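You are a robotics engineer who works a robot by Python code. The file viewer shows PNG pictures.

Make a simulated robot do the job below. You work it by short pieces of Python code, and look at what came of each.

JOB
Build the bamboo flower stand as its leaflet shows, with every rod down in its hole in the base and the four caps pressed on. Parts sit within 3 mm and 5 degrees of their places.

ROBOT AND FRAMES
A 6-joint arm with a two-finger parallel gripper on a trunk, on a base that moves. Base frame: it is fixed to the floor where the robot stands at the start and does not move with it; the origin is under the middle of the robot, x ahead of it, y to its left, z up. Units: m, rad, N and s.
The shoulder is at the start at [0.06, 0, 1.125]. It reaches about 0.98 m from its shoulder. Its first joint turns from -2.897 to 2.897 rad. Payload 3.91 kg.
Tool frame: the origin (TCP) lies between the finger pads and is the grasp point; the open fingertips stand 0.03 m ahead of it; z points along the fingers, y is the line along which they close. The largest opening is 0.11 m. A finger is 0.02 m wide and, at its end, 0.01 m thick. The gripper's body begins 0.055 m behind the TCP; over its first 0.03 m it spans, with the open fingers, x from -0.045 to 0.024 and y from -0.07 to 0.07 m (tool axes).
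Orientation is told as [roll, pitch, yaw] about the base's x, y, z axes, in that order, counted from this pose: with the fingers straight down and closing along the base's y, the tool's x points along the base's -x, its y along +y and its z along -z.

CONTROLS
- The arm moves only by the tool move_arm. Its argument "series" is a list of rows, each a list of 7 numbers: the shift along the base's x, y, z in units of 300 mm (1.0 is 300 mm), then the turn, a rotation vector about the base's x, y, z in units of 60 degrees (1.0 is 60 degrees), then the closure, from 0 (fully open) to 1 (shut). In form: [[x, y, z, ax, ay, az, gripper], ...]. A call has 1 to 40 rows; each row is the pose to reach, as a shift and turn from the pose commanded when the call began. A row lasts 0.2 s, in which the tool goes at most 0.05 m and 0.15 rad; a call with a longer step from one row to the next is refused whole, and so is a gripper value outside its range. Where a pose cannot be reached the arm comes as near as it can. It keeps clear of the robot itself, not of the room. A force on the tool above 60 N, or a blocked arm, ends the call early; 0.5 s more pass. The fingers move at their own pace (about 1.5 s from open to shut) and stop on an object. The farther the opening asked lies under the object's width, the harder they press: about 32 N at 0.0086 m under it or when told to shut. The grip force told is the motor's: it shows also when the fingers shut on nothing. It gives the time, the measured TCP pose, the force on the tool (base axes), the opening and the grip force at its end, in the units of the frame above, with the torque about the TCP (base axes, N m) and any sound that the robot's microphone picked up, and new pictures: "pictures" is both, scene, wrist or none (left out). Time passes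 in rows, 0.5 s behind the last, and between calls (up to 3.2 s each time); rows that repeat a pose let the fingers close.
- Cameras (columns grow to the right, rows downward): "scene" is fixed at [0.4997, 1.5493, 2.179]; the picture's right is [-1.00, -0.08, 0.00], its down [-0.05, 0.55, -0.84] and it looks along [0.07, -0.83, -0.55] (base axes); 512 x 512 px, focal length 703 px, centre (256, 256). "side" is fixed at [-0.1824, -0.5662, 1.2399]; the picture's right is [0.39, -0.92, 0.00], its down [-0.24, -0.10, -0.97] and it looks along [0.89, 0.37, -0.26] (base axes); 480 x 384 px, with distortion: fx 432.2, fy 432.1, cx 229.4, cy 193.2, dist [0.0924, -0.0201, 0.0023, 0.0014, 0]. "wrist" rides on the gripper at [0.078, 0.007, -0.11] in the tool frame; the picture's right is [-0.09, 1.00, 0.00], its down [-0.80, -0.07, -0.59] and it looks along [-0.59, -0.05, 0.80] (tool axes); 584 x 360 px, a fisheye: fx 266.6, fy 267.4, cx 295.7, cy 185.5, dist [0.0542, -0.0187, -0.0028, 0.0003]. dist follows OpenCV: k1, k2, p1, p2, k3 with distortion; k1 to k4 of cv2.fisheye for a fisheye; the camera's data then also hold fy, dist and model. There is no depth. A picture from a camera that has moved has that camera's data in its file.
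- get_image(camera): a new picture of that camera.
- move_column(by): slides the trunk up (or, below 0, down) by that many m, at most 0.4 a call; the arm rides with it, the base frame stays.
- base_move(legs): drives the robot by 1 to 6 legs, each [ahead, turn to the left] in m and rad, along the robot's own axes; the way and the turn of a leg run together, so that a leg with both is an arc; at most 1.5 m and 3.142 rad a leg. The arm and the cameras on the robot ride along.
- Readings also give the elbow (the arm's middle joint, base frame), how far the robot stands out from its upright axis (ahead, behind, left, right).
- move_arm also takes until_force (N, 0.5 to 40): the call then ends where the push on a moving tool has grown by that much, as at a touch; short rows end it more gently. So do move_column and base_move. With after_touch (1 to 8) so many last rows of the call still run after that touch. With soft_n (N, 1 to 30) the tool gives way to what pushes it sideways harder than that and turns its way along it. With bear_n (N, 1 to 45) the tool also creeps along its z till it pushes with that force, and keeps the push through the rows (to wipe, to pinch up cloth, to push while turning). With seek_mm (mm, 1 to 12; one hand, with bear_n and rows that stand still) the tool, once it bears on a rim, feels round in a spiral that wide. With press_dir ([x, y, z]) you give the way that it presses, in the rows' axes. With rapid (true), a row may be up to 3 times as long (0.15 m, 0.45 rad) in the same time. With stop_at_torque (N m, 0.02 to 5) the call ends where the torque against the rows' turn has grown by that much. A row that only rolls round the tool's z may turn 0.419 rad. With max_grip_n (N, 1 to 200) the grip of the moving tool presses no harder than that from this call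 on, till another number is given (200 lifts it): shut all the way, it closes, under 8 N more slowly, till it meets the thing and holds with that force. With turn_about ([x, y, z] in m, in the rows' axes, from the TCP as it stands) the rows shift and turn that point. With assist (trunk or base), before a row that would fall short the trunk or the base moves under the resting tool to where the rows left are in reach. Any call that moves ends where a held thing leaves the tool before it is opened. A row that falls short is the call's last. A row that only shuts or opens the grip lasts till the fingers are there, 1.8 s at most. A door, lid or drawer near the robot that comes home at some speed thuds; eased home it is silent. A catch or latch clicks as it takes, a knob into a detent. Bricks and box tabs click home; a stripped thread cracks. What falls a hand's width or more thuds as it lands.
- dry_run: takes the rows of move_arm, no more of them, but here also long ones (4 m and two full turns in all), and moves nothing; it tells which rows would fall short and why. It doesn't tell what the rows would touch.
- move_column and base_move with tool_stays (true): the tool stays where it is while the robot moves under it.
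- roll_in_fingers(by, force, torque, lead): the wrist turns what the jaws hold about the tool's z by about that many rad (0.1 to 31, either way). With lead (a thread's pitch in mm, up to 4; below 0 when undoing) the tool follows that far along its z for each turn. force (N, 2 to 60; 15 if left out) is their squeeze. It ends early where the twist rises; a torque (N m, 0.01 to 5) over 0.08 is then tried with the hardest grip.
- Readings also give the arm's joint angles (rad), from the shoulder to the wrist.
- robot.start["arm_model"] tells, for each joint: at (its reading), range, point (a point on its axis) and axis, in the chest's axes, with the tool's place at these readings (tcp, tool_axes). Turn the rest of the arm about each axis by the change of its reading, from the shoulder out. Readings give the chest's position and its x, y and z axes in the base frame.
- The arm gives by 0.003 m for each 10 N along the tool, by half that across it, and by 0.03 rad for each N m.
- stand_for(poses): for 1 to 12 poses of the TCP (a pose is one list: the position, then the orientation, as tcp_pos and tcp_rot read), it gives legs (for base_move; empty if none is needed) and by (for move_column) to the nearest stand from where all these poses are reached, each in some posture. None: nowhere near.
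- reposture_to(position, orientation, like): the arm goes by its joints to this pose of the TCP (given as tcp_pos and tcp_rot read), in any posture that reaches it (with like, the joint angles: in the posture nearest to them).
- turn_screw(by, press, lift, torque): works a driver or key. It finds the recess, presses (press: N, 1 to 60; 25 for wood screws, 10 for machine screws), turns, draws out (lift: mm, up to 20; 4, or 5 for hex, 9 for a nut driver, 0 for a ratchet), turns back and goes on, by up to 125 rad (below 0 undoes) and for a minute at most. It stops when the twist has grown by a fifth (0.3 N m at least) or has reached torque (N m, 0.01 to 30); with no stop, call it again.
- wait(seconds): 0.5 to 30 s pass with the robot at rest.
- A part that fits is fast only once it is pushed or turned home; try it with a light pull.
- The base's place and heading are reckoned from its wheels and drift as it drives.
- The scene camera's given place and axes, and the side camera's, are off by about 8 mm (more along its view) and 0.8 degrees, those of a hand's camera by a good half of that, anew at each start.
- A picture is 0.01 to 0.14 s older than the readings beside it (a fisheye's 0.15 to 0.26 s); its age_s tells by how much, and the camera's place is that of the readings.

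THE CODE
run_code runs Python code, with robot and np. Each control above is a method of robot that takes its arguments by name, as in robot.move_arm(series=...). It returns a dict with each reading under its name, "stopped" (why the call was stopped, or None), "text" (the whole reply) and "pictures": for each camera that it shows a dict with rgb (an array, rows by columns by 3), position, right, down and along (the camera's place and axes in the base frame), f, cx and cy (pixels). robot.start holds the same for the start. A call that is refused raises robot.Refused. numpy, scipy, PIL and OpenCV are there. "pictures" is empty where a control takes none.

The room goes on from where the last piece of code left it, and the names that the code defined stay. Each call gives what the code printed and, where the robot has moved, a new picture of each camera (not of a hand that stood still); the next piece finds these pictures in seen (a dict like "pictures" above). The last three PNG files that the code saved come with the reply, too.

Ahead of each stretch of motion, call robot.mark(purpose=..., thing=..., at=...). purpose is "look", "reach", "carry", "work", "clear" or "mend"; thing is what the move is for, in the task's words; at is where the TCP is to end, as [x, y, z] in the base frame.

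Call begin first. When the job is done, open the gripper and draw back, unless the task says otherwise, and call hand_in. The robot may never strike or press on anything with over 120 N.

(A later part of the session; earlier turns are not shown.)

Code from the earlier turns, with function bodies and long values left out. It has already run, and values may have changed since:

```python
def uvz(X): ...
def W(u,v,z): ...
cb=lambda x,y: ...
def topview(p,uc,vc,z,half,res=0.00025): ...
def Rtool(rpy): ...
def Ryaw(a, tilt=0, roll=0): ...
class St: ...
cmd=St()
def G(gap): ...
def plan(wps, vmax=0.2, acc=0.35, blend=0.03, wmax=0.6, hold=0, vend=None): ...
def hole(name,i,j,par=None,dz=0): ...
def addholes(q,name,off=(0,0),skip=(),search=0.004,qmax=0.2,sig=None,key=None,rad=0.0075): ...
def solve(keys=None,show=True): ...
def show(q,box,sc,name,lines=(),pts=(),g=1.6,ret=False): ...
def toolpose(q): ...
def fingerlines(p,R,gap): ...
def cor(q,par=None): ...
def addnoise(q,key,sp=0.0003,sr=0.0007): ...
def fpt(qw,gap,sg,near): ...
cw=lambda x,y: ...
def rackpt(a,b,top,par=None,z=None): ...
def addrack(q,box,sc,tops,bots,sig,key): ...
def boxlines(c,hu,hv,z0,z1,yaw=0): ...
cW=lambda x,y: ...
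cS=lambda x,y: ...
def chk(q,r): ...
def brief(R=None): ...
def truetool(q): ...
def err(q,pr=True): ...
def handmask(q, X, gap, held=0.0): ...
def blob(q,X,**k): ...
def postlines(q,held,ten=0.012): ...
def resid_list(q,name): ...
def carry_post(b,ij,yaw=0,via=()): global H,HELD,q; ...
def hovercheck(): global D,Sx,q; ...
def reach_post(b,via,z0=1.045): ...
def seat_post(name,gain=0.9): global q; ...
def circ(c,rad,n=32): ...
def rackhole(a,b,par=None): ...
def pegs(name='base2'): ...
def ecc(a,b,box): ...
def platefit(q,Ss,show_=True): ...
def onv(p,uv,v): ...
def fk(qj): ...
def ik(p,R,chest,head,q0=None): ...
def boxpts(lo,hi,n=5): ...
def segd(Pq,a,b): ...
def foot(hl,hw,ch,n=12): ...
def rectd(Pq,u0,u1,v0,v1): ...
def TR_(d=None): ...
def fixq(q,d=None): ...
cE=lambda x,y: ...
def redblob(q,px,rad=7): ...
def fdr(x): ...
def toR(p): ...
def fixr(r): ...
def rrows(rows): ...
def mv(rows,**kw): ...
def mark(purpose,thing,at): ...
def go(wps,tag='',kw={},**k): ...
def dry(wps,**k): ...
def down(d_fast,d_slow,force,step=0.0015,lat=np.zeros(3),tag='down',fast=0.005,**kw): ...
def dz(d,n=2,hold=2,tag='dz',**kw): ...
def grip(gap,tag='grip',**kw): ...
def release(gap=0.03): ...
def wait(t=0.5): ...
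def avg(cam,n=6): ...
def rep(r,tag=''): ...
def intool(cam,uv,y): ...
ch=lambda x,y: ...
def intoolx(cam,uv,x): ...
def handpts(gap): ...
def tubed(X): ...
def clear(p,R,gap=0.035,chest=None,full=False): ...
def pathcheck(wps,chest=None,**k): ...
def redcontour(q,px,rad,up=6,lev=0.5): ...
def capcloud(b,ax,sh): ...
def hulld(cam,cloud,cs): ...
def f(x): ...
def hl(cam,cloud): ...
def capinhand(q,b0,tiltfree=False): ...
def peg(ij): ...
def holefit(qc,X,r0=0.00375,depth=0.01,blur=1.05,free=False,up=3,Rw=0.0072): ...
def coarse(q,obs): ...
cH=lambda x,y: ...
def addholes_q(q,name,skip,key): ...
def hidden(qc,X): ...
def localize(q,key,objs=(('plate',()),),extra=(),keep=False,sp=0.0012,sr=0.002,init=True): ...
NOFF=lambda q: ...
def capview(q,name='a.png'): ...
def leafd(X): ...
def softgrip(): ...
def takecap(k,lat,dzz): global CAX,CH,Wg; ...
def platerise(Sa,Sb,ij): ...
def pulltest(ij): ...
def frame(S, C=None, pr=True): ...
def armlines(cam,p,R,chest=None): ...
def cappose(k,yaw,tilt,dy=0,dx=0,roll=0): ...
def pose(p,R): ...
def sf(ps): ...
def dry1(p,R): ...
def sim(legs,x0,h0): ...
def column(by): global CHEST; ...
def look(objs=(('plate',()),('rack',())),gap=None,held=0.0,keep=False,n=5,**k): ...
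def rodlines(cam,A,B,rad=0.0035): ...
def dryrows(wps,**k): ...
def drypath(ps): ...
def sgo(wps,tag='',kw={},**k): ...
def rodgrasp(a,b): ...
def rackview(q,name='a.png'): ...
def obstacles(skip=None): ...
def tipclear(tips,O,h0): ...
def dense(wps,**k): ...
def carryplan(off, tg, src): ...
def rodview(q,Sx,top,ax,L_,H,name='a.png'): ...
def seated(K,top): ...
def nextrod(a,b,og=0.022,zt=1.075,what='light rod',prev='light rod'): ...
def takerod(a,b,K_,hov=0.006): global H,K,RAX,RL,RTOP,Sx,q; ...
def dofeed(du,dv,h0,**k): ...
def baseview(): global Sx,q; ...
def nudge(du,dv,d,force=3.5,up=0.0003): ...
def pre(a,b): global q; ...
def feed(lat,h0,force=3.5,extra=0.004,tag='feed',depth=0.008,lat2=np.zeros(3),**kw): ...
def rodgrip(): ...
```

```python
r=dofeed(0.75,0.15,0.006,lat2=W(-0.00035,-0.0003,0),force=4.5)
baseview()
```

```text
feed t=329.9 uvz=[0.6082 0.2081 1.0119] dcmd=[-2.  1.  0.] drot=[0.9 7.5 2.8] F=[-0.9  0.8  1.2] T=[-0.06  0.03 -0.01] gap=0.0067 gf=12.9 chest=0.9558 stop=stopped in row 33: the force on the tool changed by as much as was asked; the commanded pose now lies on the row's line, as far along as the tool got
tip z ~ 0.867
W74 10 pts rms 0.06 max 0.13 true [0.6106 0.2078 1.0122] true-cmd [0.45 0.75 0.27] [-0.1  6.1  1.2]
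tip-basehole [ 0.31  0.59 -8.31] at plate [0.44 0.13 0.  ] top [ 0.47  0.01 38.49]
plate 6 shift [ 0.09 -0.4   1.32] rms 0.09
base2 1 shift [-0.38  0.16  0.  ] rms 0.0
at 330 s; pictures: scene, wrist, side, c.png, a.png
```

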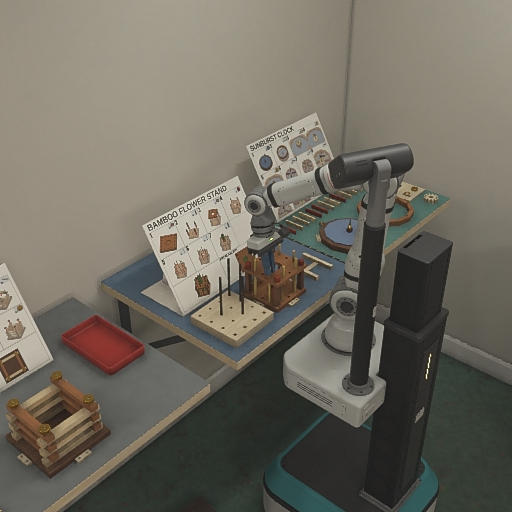

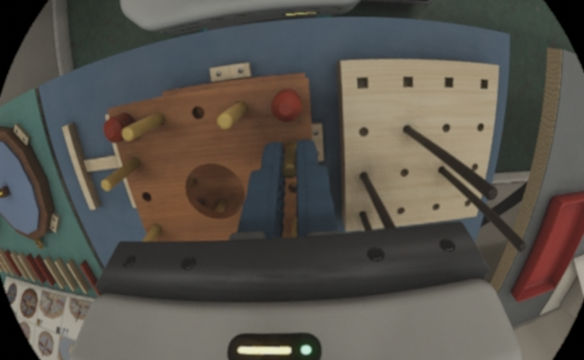

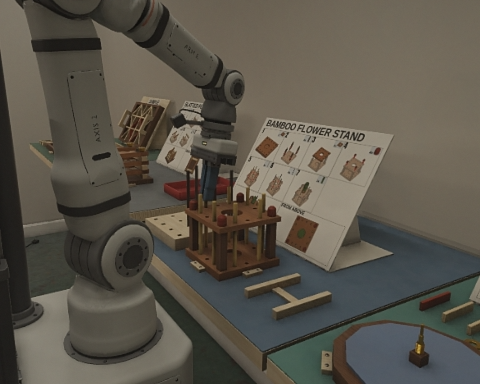

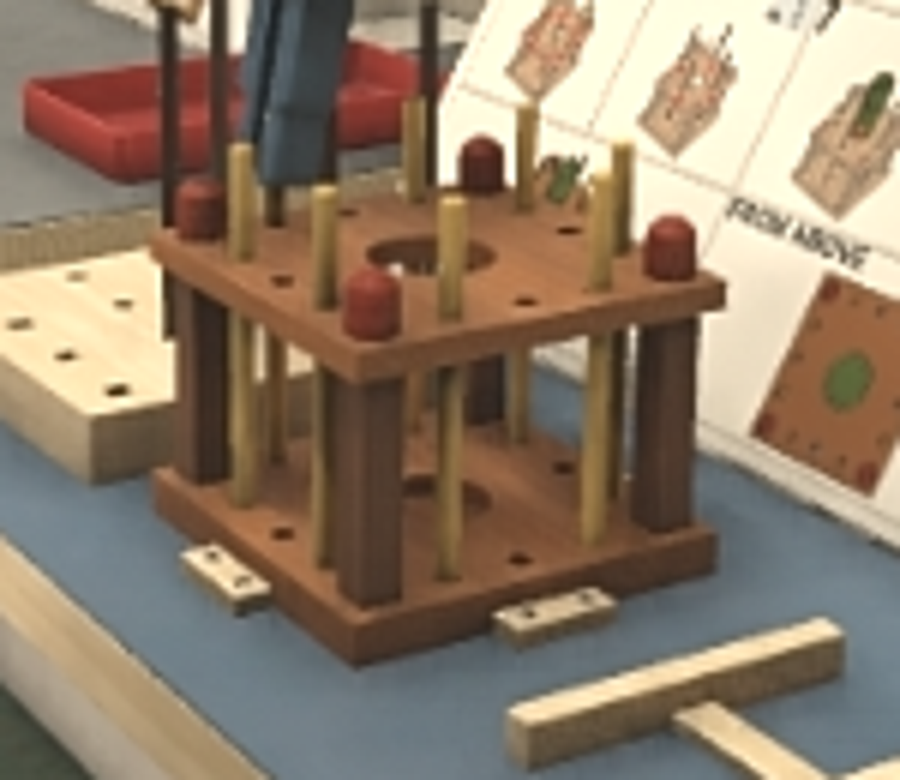

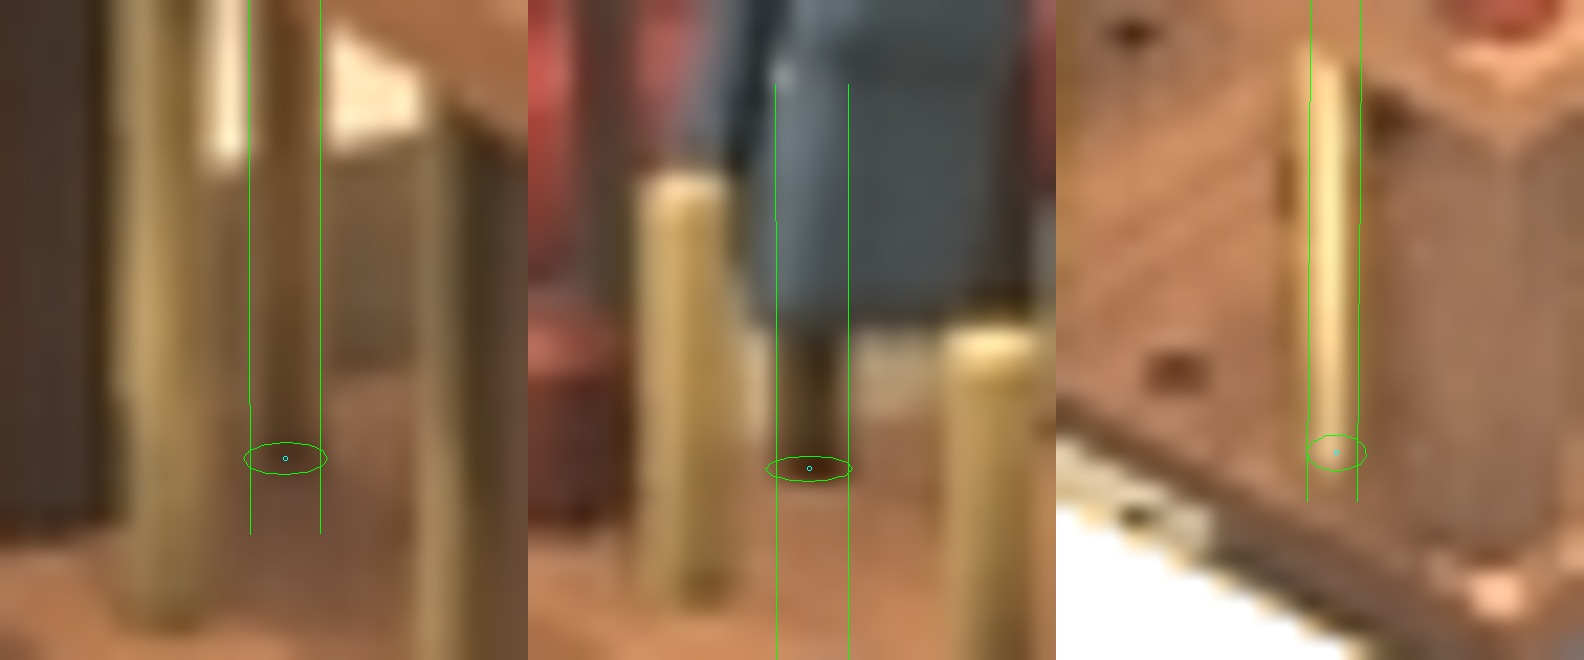

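```python
seated((-1,2),1.005)
E=W(-0.0002,0.0006,0.0003)
nextrod(2,0,og=0.022,zt=1.082,what='dark rod');t=pre(2,0)
```

```text
release t=330.4 uvz=[0.6082 0.2081 1.0117] dcmd=[-2.   1.  -0.2] drot=[0.9 7.5 2.8] F=[ 0.3 -0.2 -0.9] T=[ 0.02 -0.01  0.  ] gap=0.0219 gf=0.0 chest=0.9559 stop=None
    ['mean force: [-0.13, -0.08, -0.01]']
reach t=333.3 uvz=[0.6669 0.2718 1.0336] dcmd=[-2.2 -1.5  1.8] drot=[1.9 6.5 1.6] F=[-0.5  0.6  0.4] T=[-0.01 -0.04  0.02] gap=0.0219 gf=0.3 chest=0.9559 stop=None
    ['mean force: [0.23, 0.33, 0.02]']
W75 12 pts rms 0.08 max 0.22 true [0.6685 0.2736 1.0334] true-cmd [-0.59  0.34  1.68] [-0.6  3.7  0.6]
top in tool [ 1.09  0.23 11.44]
at 333 s; pictures: scene, wrist, side, a.png
```

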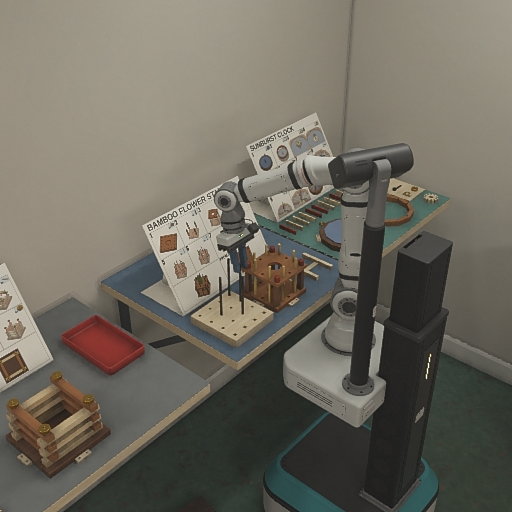

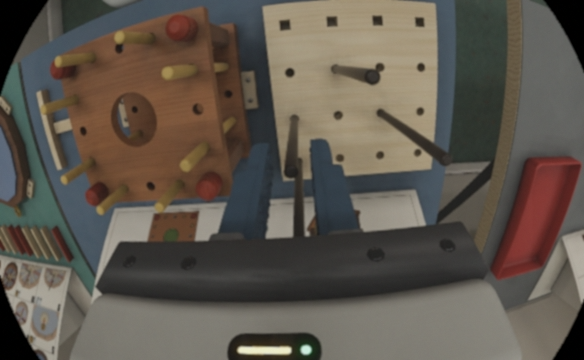

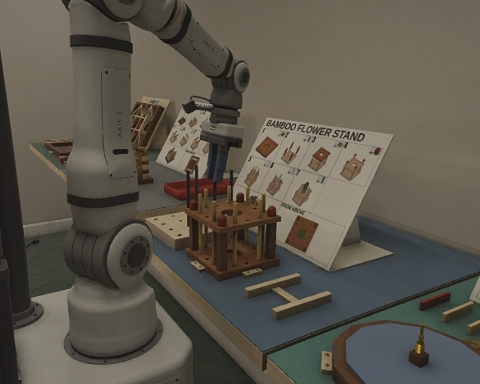

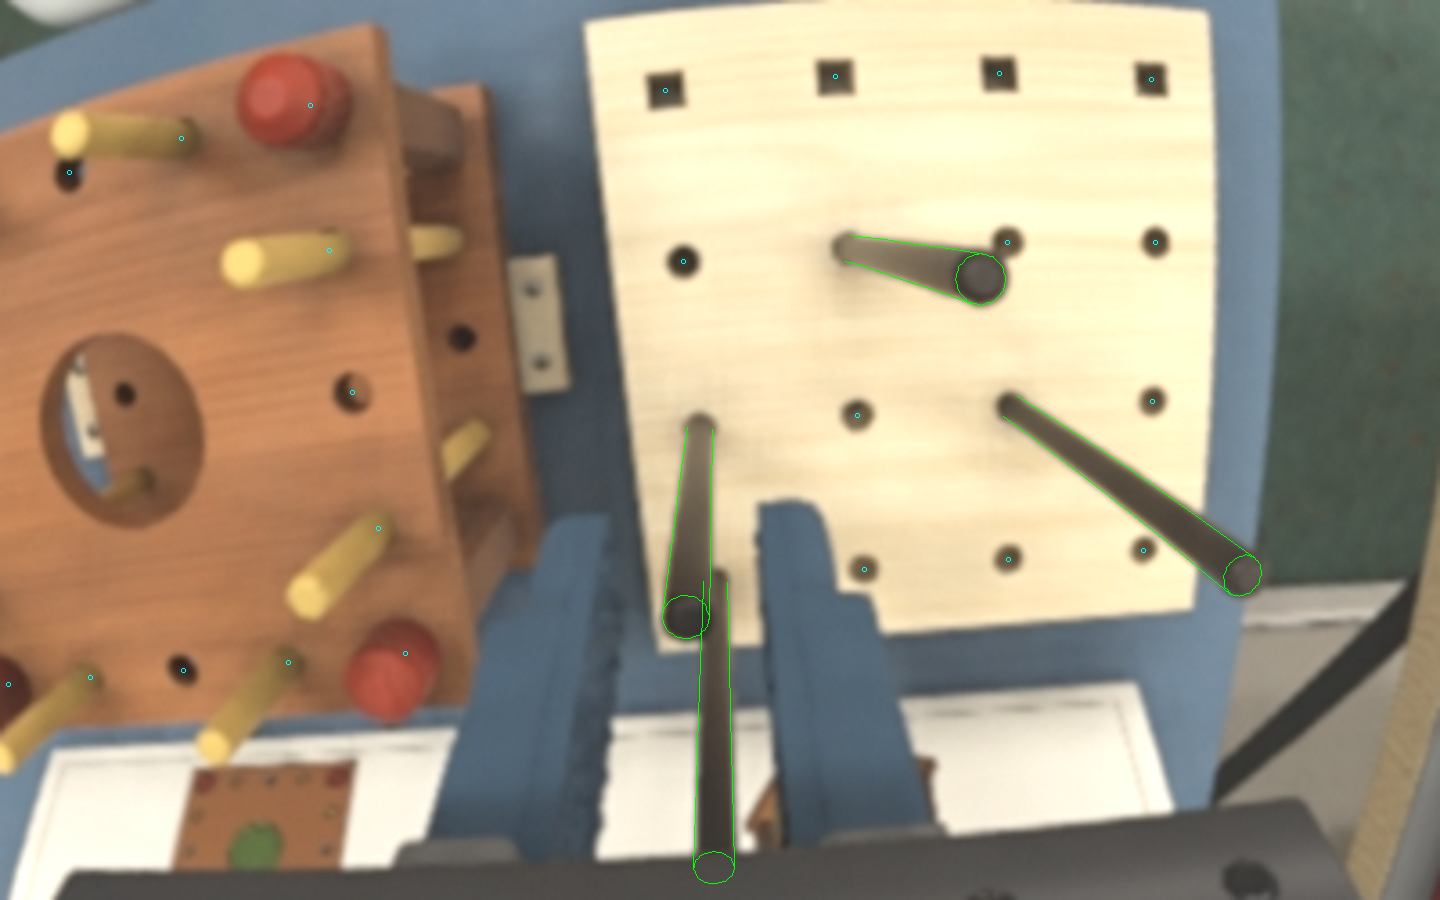

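```python
E=W(-0.0001,0.0008,-0.0003)
takerod(2,0,(0,-2),hov=0.007)
```

```text
grip t=334.9 uvz=[0.6671 0.2719 1.0332] dcmd=[-2.  -1.3  1.4] drot=[1.9 4.5 1.6] F=[ 0.6  0.1 -0.6] T=[-0.02 -0.02  0.  ] gap=0.007 gf=10.5 chest=0.9559 stop=None
    ['mean force: [0.01, 0.0, 0.17]']
W76 12 pts rms 0.08 max 0.25 true [0.6687 0.2736 1.0333] true-cmd [-0.39  0.31  1.53] [-0.2  2.9  0.5]
RTOP [ 1.33  0.26 11.33]
RAX [-0.1752 -0.0002  0.9845] [-0.1745 -0.0028  0.9847]
tip height 1.02
carry t=338.8 uvz=[0.6344 0.0907 1.1407] dcmd=[-2.3 -0.2 -0.1] drot=[1.9 4.5 1.6] F=[ 0.1  0.1 -0.9] T=[0.   0.03 0.02] gap=0.007 gf=10.1 chest=0.9559 stop=None
    ['mean force: [-0.07, -0.26, -0.38]']
W77 16 pts rms 0.15 max 0.76 true [0.6358 0.0912 1.1408] true-cmd [-0.86  0.36 -0.01] [-0.1  2.9  0.3]
tip-hole [-0.92  0.04  7.29] top-hole [ -1.01  -0.41 163.79]
at 339 s; pictures: scene, wrist, side, a.png
```

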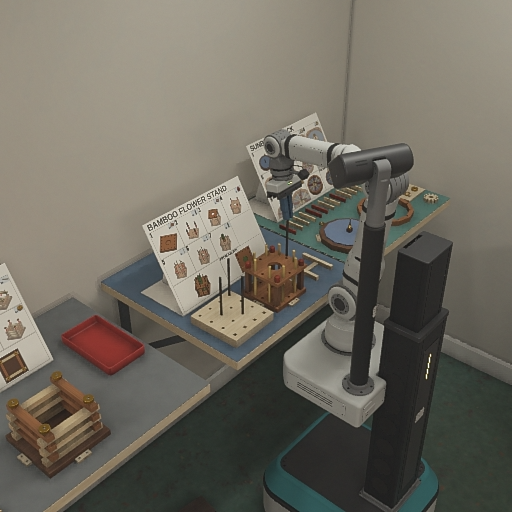

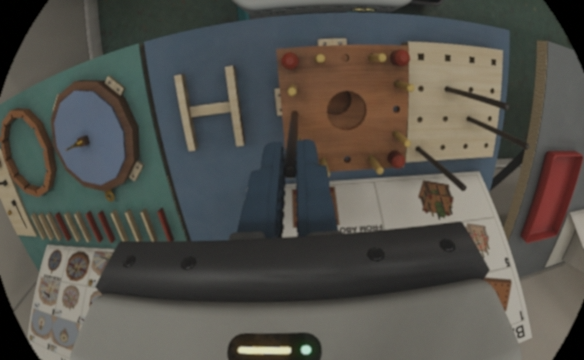

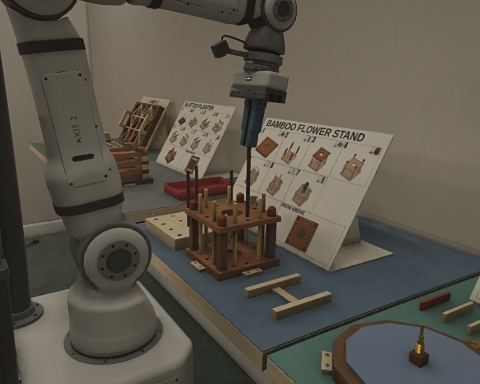

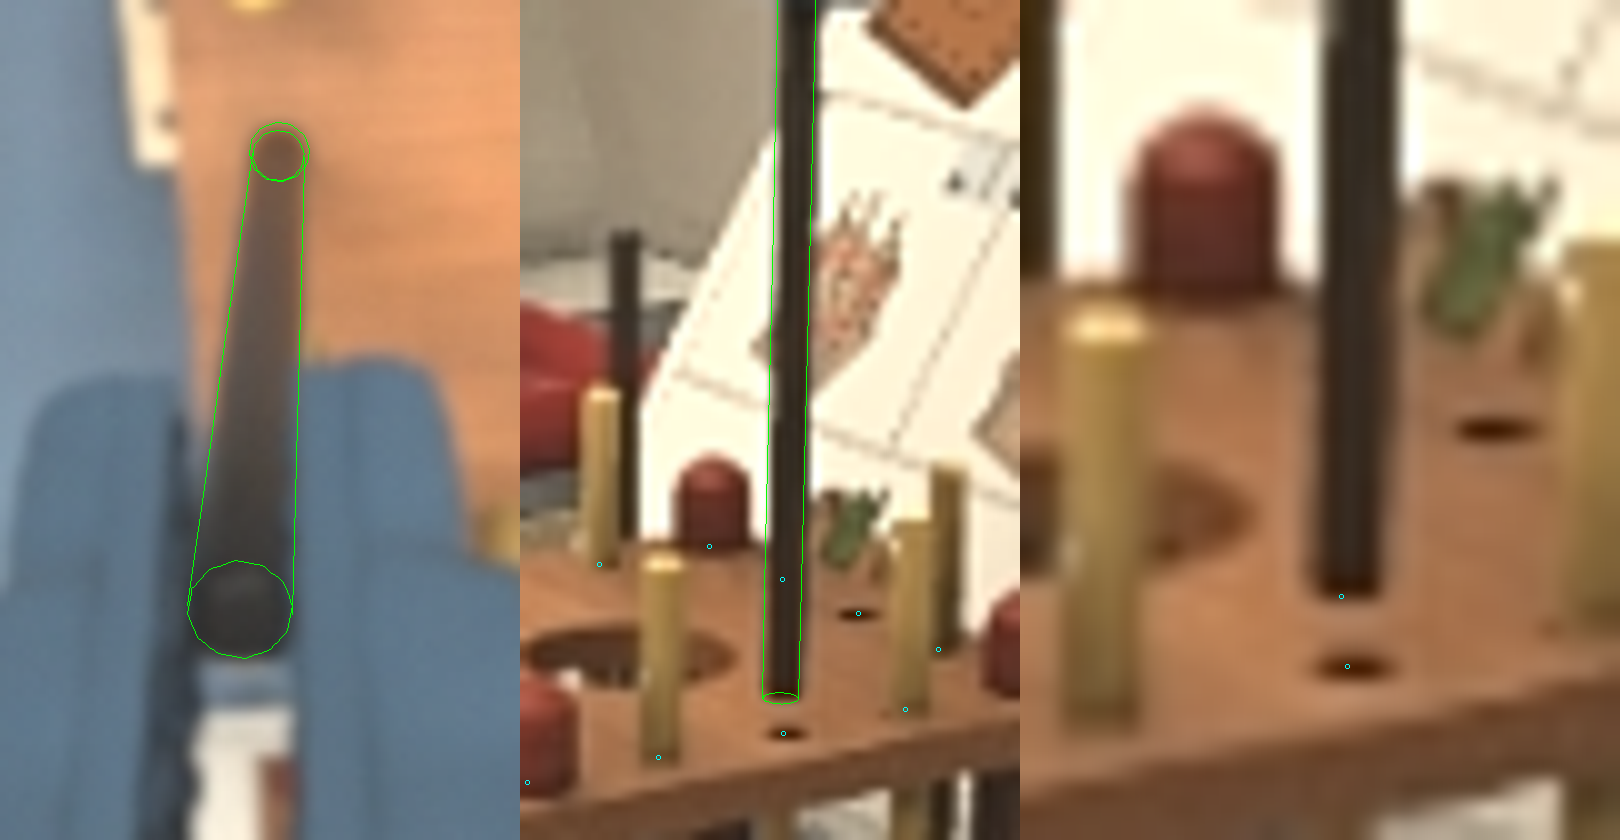

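```python
r=dofeed(0.55,-0.15,0.0073,lat2=W(-0.00025,-0.0001,0),force=4.5)
baseview()
```

```text
feed t=346.1 uvz=[0.6339 0.09   1.0345] dcmd=[-3.1 -0.6  0. ] drot=[1.9 4.5 1.6] F=[0.3 0.1 0.9] T=[0.01 0.02 0.04] gap=0.007 gf=10.7 chest=0.9559 stop=stopped in row 34: the force on the tool changed by as much as was asked; the commanded pose now lies on the row's line, as far along as the tool got
tip z ~ 0.8671
W78 12 pts rms 0.09 max 0.26 true [0.6365 0.0908 1.0352] true-cmd [-0.55  0.25  0.66] [-0.2  2.5  0.8]
tip-basehole [-0.39 -0.18 -8.19] at plate [-0.34 -0.61  0.  ] top [-0.4  -0.77 58.11]
plate 4 shift [ 0.07  0.04 -0.58] rms 0.04
base2 2 shift [0.24 0.02 4.64] rms 0.05
at 346 s; pictures: scene, wrist, side, c.png, a.png
```

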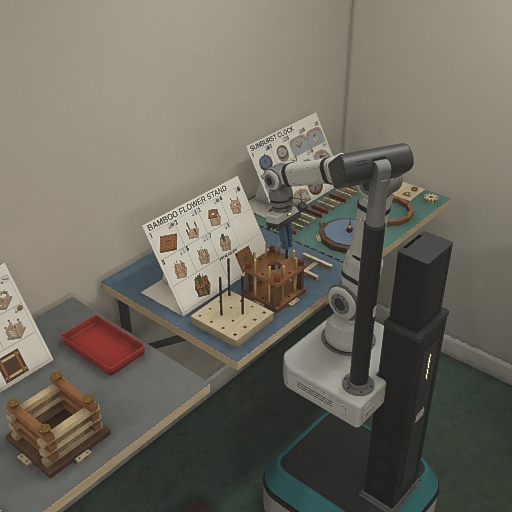

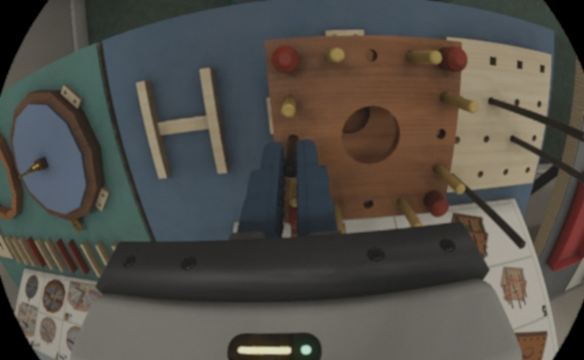

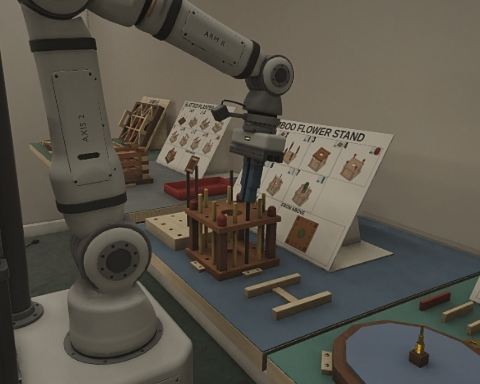

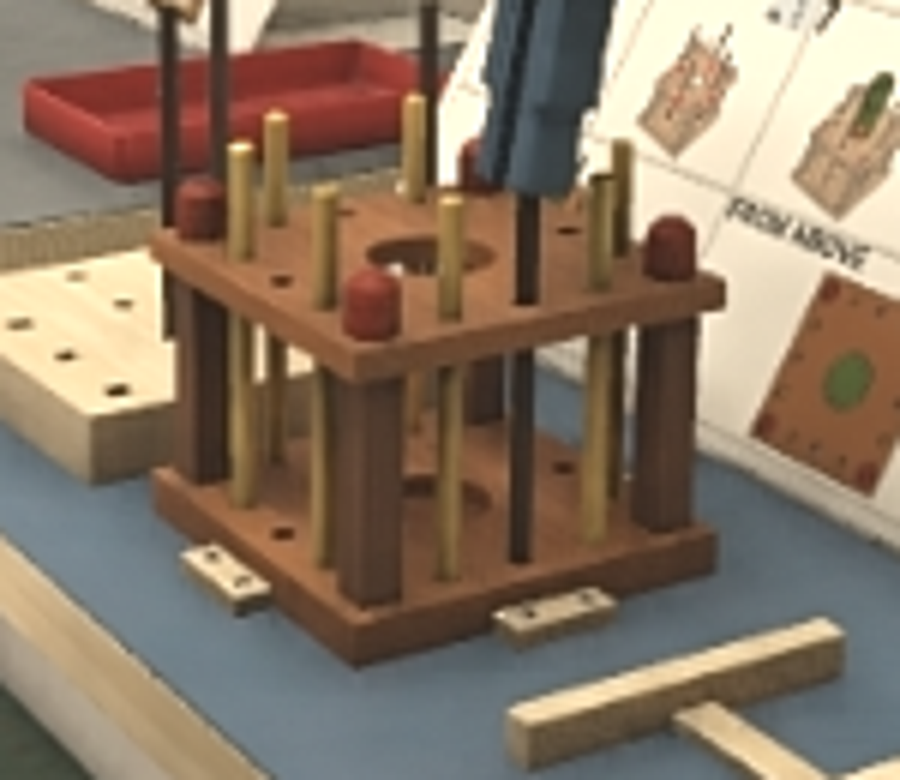

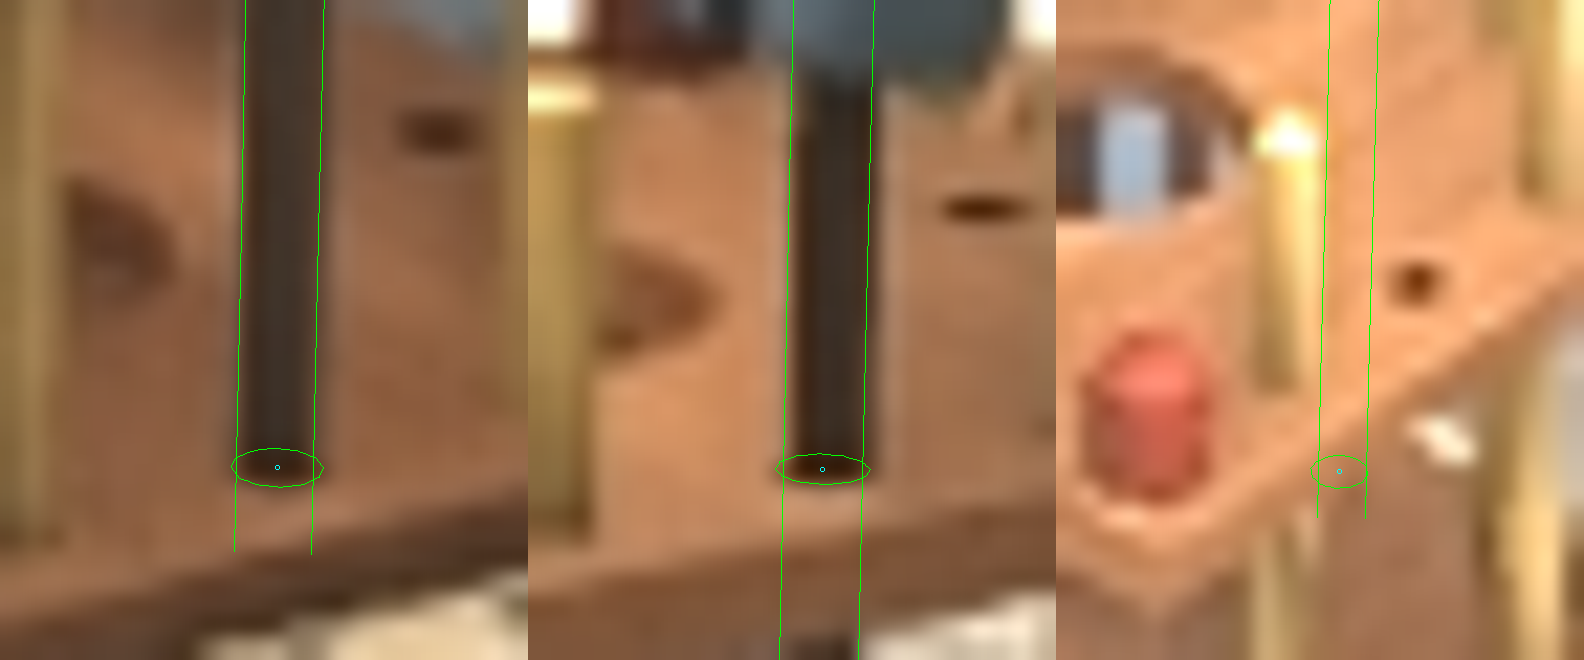

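```python
seated((0,-2),1.0245)
E=W(-0.0002,0.0006,0.0003)
nextrod(1,1,og=0.022,zt=1.082,what='dark rod',prev='dark rod');t=pre(1,1)
```

```text
release t=346.6 uvz=[0.6339 0.09   1.0343] dcmd=[-3.1 -0.6 -0.2] drot=[1.9 4.5 1.6] F=[-0.7  0.5 -0.4] T=[-0.04  0.05 -0.02] gap=0.022 gf=0.1 chest=0.9559 stop=None
    ['mean force: [0.11, 0.11, 0.11]']
reach t=350.1 uvz=[0.6209 0.3176 1.0323] dcmd=[-2.2  0.5  0.5] drot=[-0.1  6.5  2. ] F=[-0.   0.2 -0.2] T=[-0.01  0.   -0.01] gap=0.022 gf=0.0 chest=0.9559 stop=None
    ['mean force: [0.1, -0.04, 0.03]']
W79 11 pts rms 0.05 max 0.11 true [0.6215 0.3183 1.0325] true-cmd [-1.57  1.3   0.73] [0.7 3.7 1. ]
top in tool [ 0.3  -0.73 10.33]
at 350 s; pictures: scene, wrist, side, a.png
```

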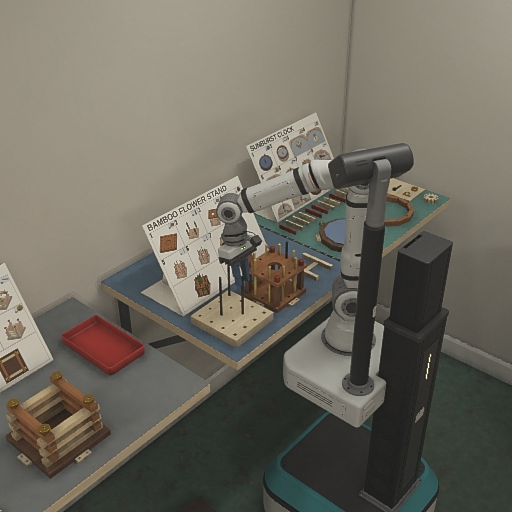

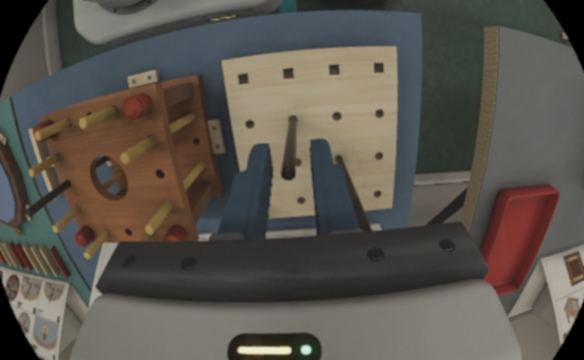

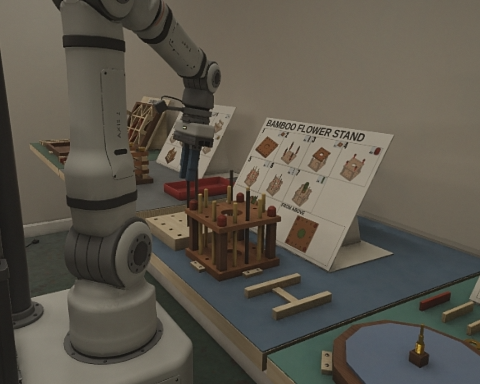

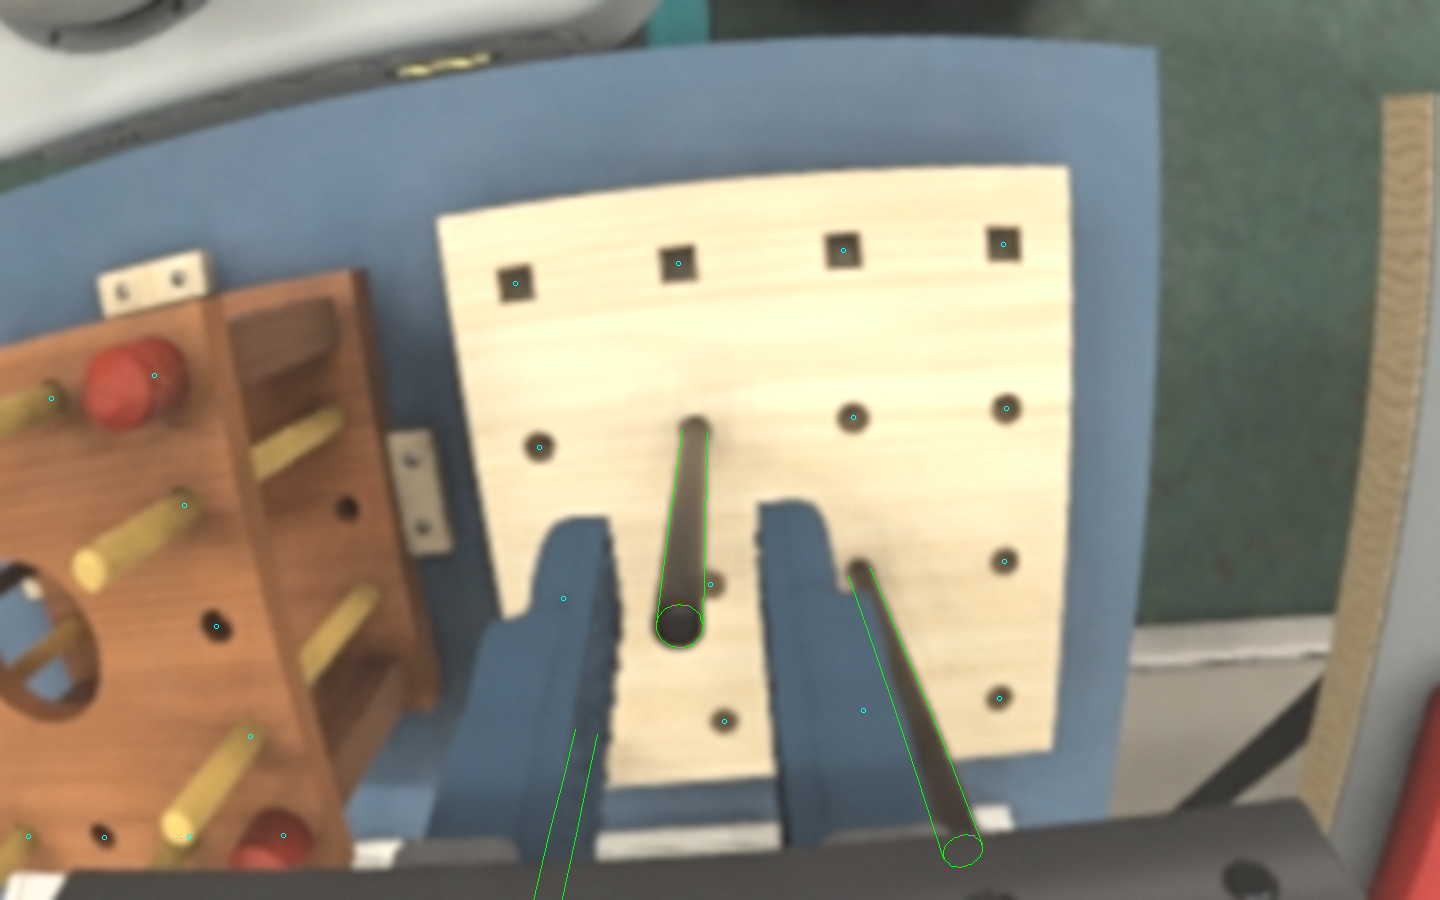

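```python
E=W(-0.0004,0.0007,-0.0002)
takerod(1,1,(-2,0),hov=0.007)
```

```text
grip t=351.9 uvz=[0.6213 0.3175 1.0319] dcmd=[-1.8  0.5  0.1] drot=[-0.1  6.5  2. ] F=[-0.5 -0.8 -0.4] T=[-0.06 -0.02  0.  ] gap=0.0067 gf=23.3 chest=0.9559 stop=None
    ['mean force: [0.02, 0.08, -0.05]']
W80 10 pts rms 0.05 max 0.11 true [0.6218 0.3181 1.0316] true-cmd [-1.23  1.09 -0.2 ] [0.  4.2 0.6]
RTOP [ 0.79 -0.52  9.48]
RAX [-0.173  -0.0079  0.9849] [-0.1758 -0.003   0.9844]
tip height 1.02
carry t=355.8 uvz=[0.5778 0.1484 1.1379] dcmd=[-1.1 -0.9 -1.1] drot=[-0.1  6.5  2. ] F=[ 0.5  0.1 -0.7] T=[-0.02 -0.01 -0.01] gap=0.0067 gf=23.5 chest=0.9559 stop=None
    ['mean force: [-0.31, 0.2, -0.07]']
W81 15 pts rms 0.19 max 0.89 true [0.5787 0.149  1.1383] true-cmd [-0.23 -0.37 -0.68] [-0.7  3.2 -0.4]
tip-hole [-0.02 -0.68  6.53] top-hole [  0.27  -1.04 163.03]
at 356 s; pictures: scene, wrist, side, a.png
```

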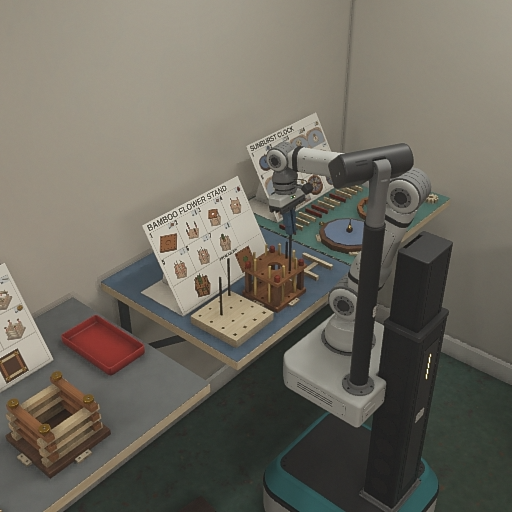

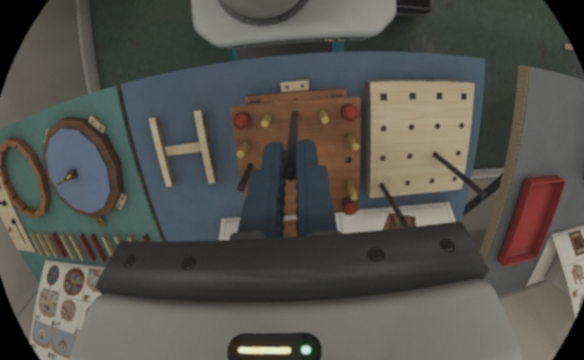

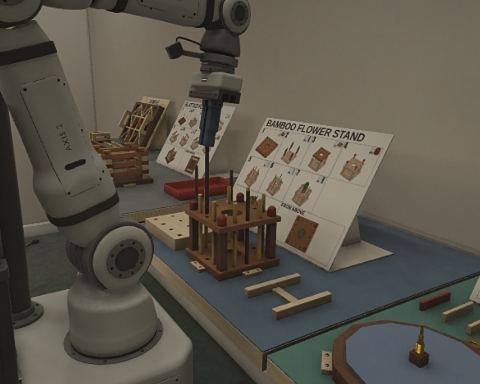

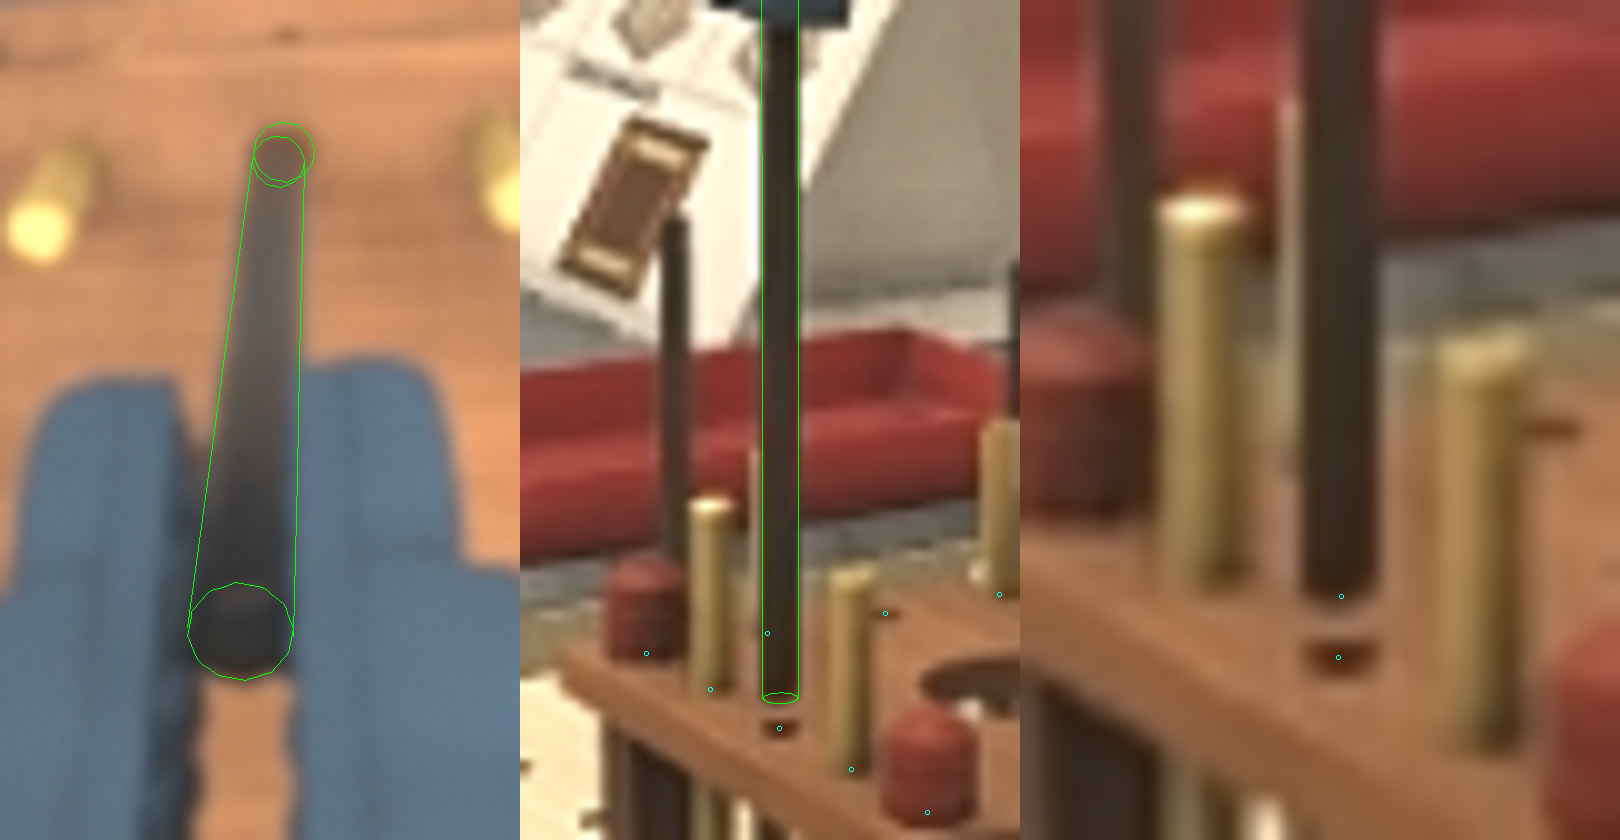

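```python
r=dofeed(0.15,0.35,0.007,lat2=W(0,-0.0003,0),force=4.5)
baseview()
```

```text
feed t=362.3 uvz=[0.5781 0.1487 1.0403] dcmd=[-1.  -0.7  0. ] drot=[-0.1  4.5  2. ] F=[ 1.5 -1.  -0.1] T=[-0.05 -0.09 -0.01] gap=0.0067 gf=22.8 chest=0.9558 stop=stopped in row 30: the force on the tool changed by as much as was asked; the commanded pose now lies on the row's line, as far along as the tool got
tip z ~ 0.8744
W82 12 pts rms 0.04 max 0.1 true [0.5791 0.1501 1.04  ] true-cmd [ 0.08  0.73 -0.32] [-0.8  2.3  0.9]
tip-basehole [ 0.47  0.65 -1.64] at plate [0.66 0.24 0.  ] top [ 0.73  0.1  64.66]
plate 2 shift [-0.47  0.35 -3.5 ] rms 0.03
base2 1 shift [-0.27  0.21 -0.  ] rms 0.0
at 362 s; pictures: scene, wrist, side, c.png, a.png
```

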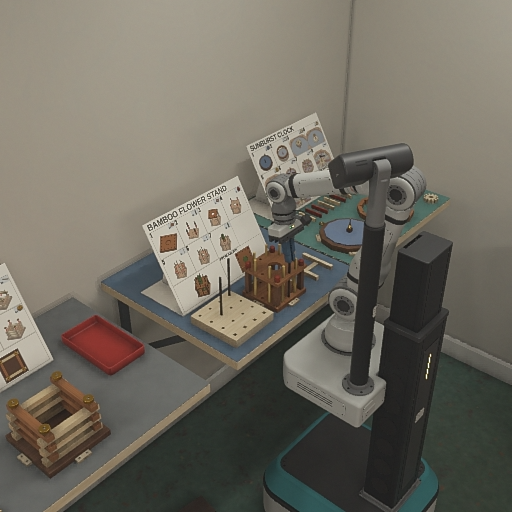

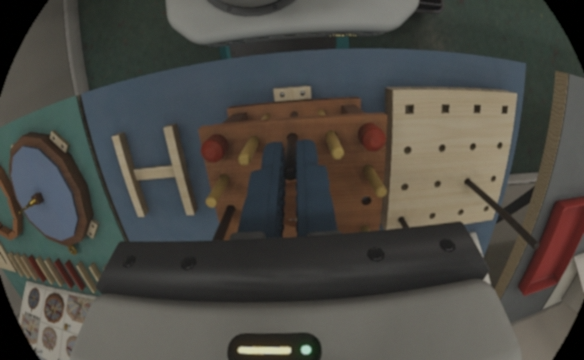

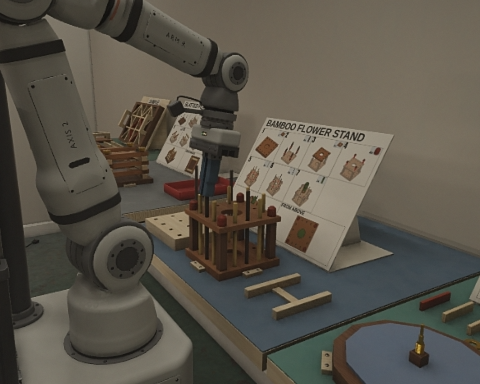

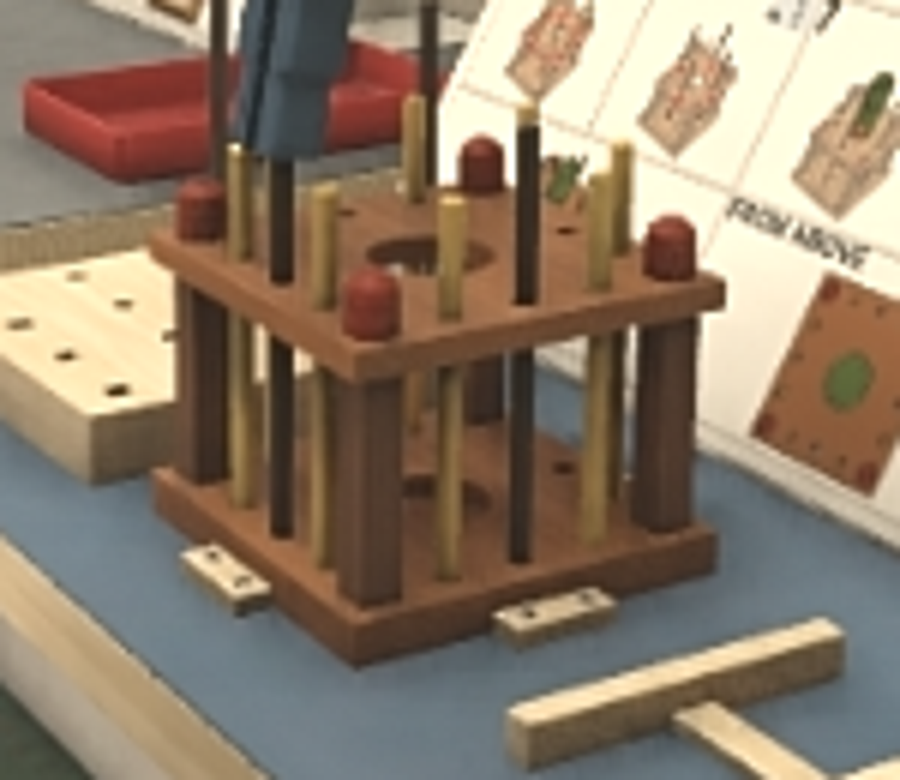

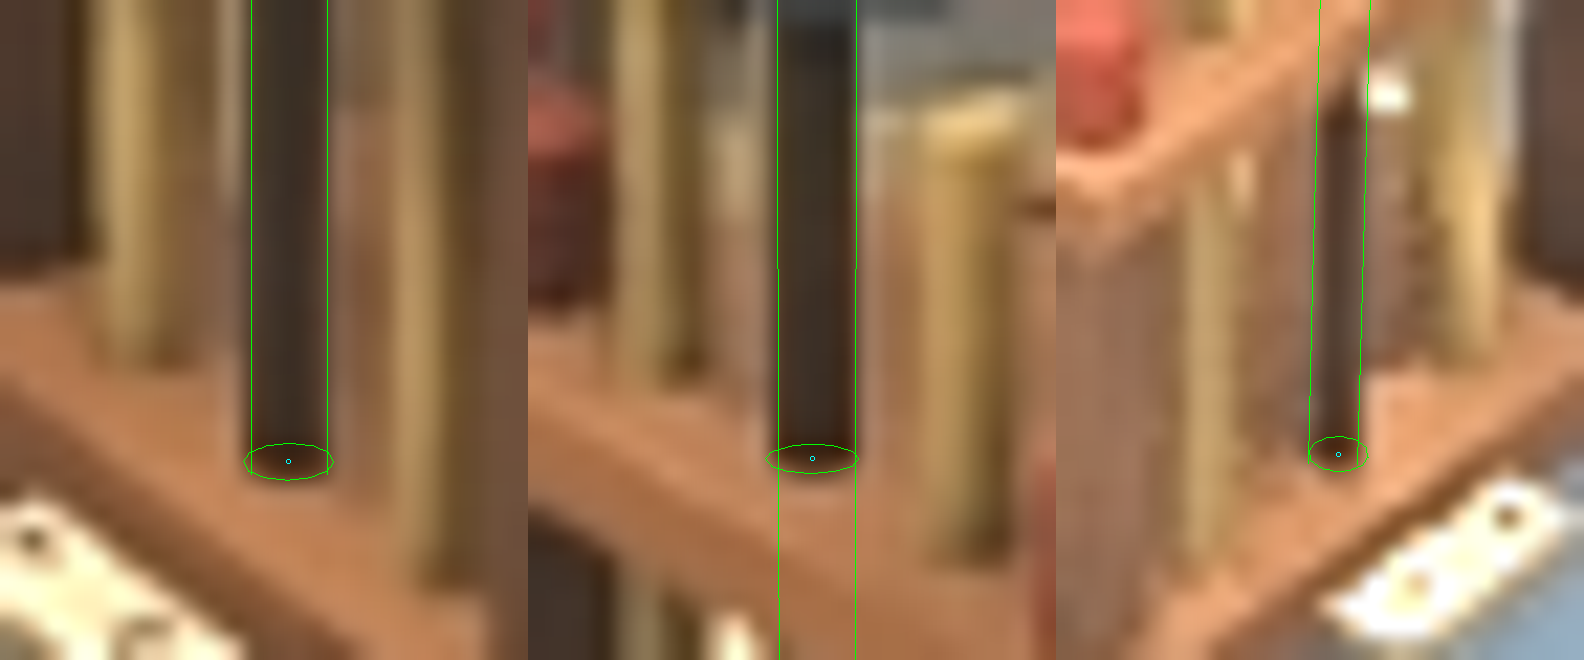

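```python
mark('work','dark rod',cmd.p+W(0.0003,-0.0004,-0.0065))
r=down(0.0016,0.009,4.5,step=0.0016,lat=W(0.0003,-0.0004,0))
baseview()
```

```text
down t=364.1 uvz=[0.5779 0.1487 1.0333] dcmd=[-1.5 -0.3  0. ] drot=[-0.1  4.5  2. ] F=[ 0.1 -0.6  1.3] T=[-0.05  0.03  0.  ] gap=0.0067 gf=22.9 chest=0.9558 stop=stopped in row 7: the force on the tool changed by as much as was asked; the commanded pose now lies on the row's line, as far along as the tool got
W83 12 pts rms 0.05 max 0.13 true [0.5793 0.15   1.0336] true-cmd [-0.12  0.99  0.34] [-0.8  3.7  0.2]
tip-basehole [ 0.35  0.51 -7.98] at plate [0.69 0.09 0.  ] top [ 0.83 -0.04 58.32]
plate 3 shift [-0.41  0.09 -3.81] rms 0.07
base2 1 shift [-0.37 -0.01 -0.  ] rms 0.0
at 364 s; pictures: scene, wrist, side, a.png
```

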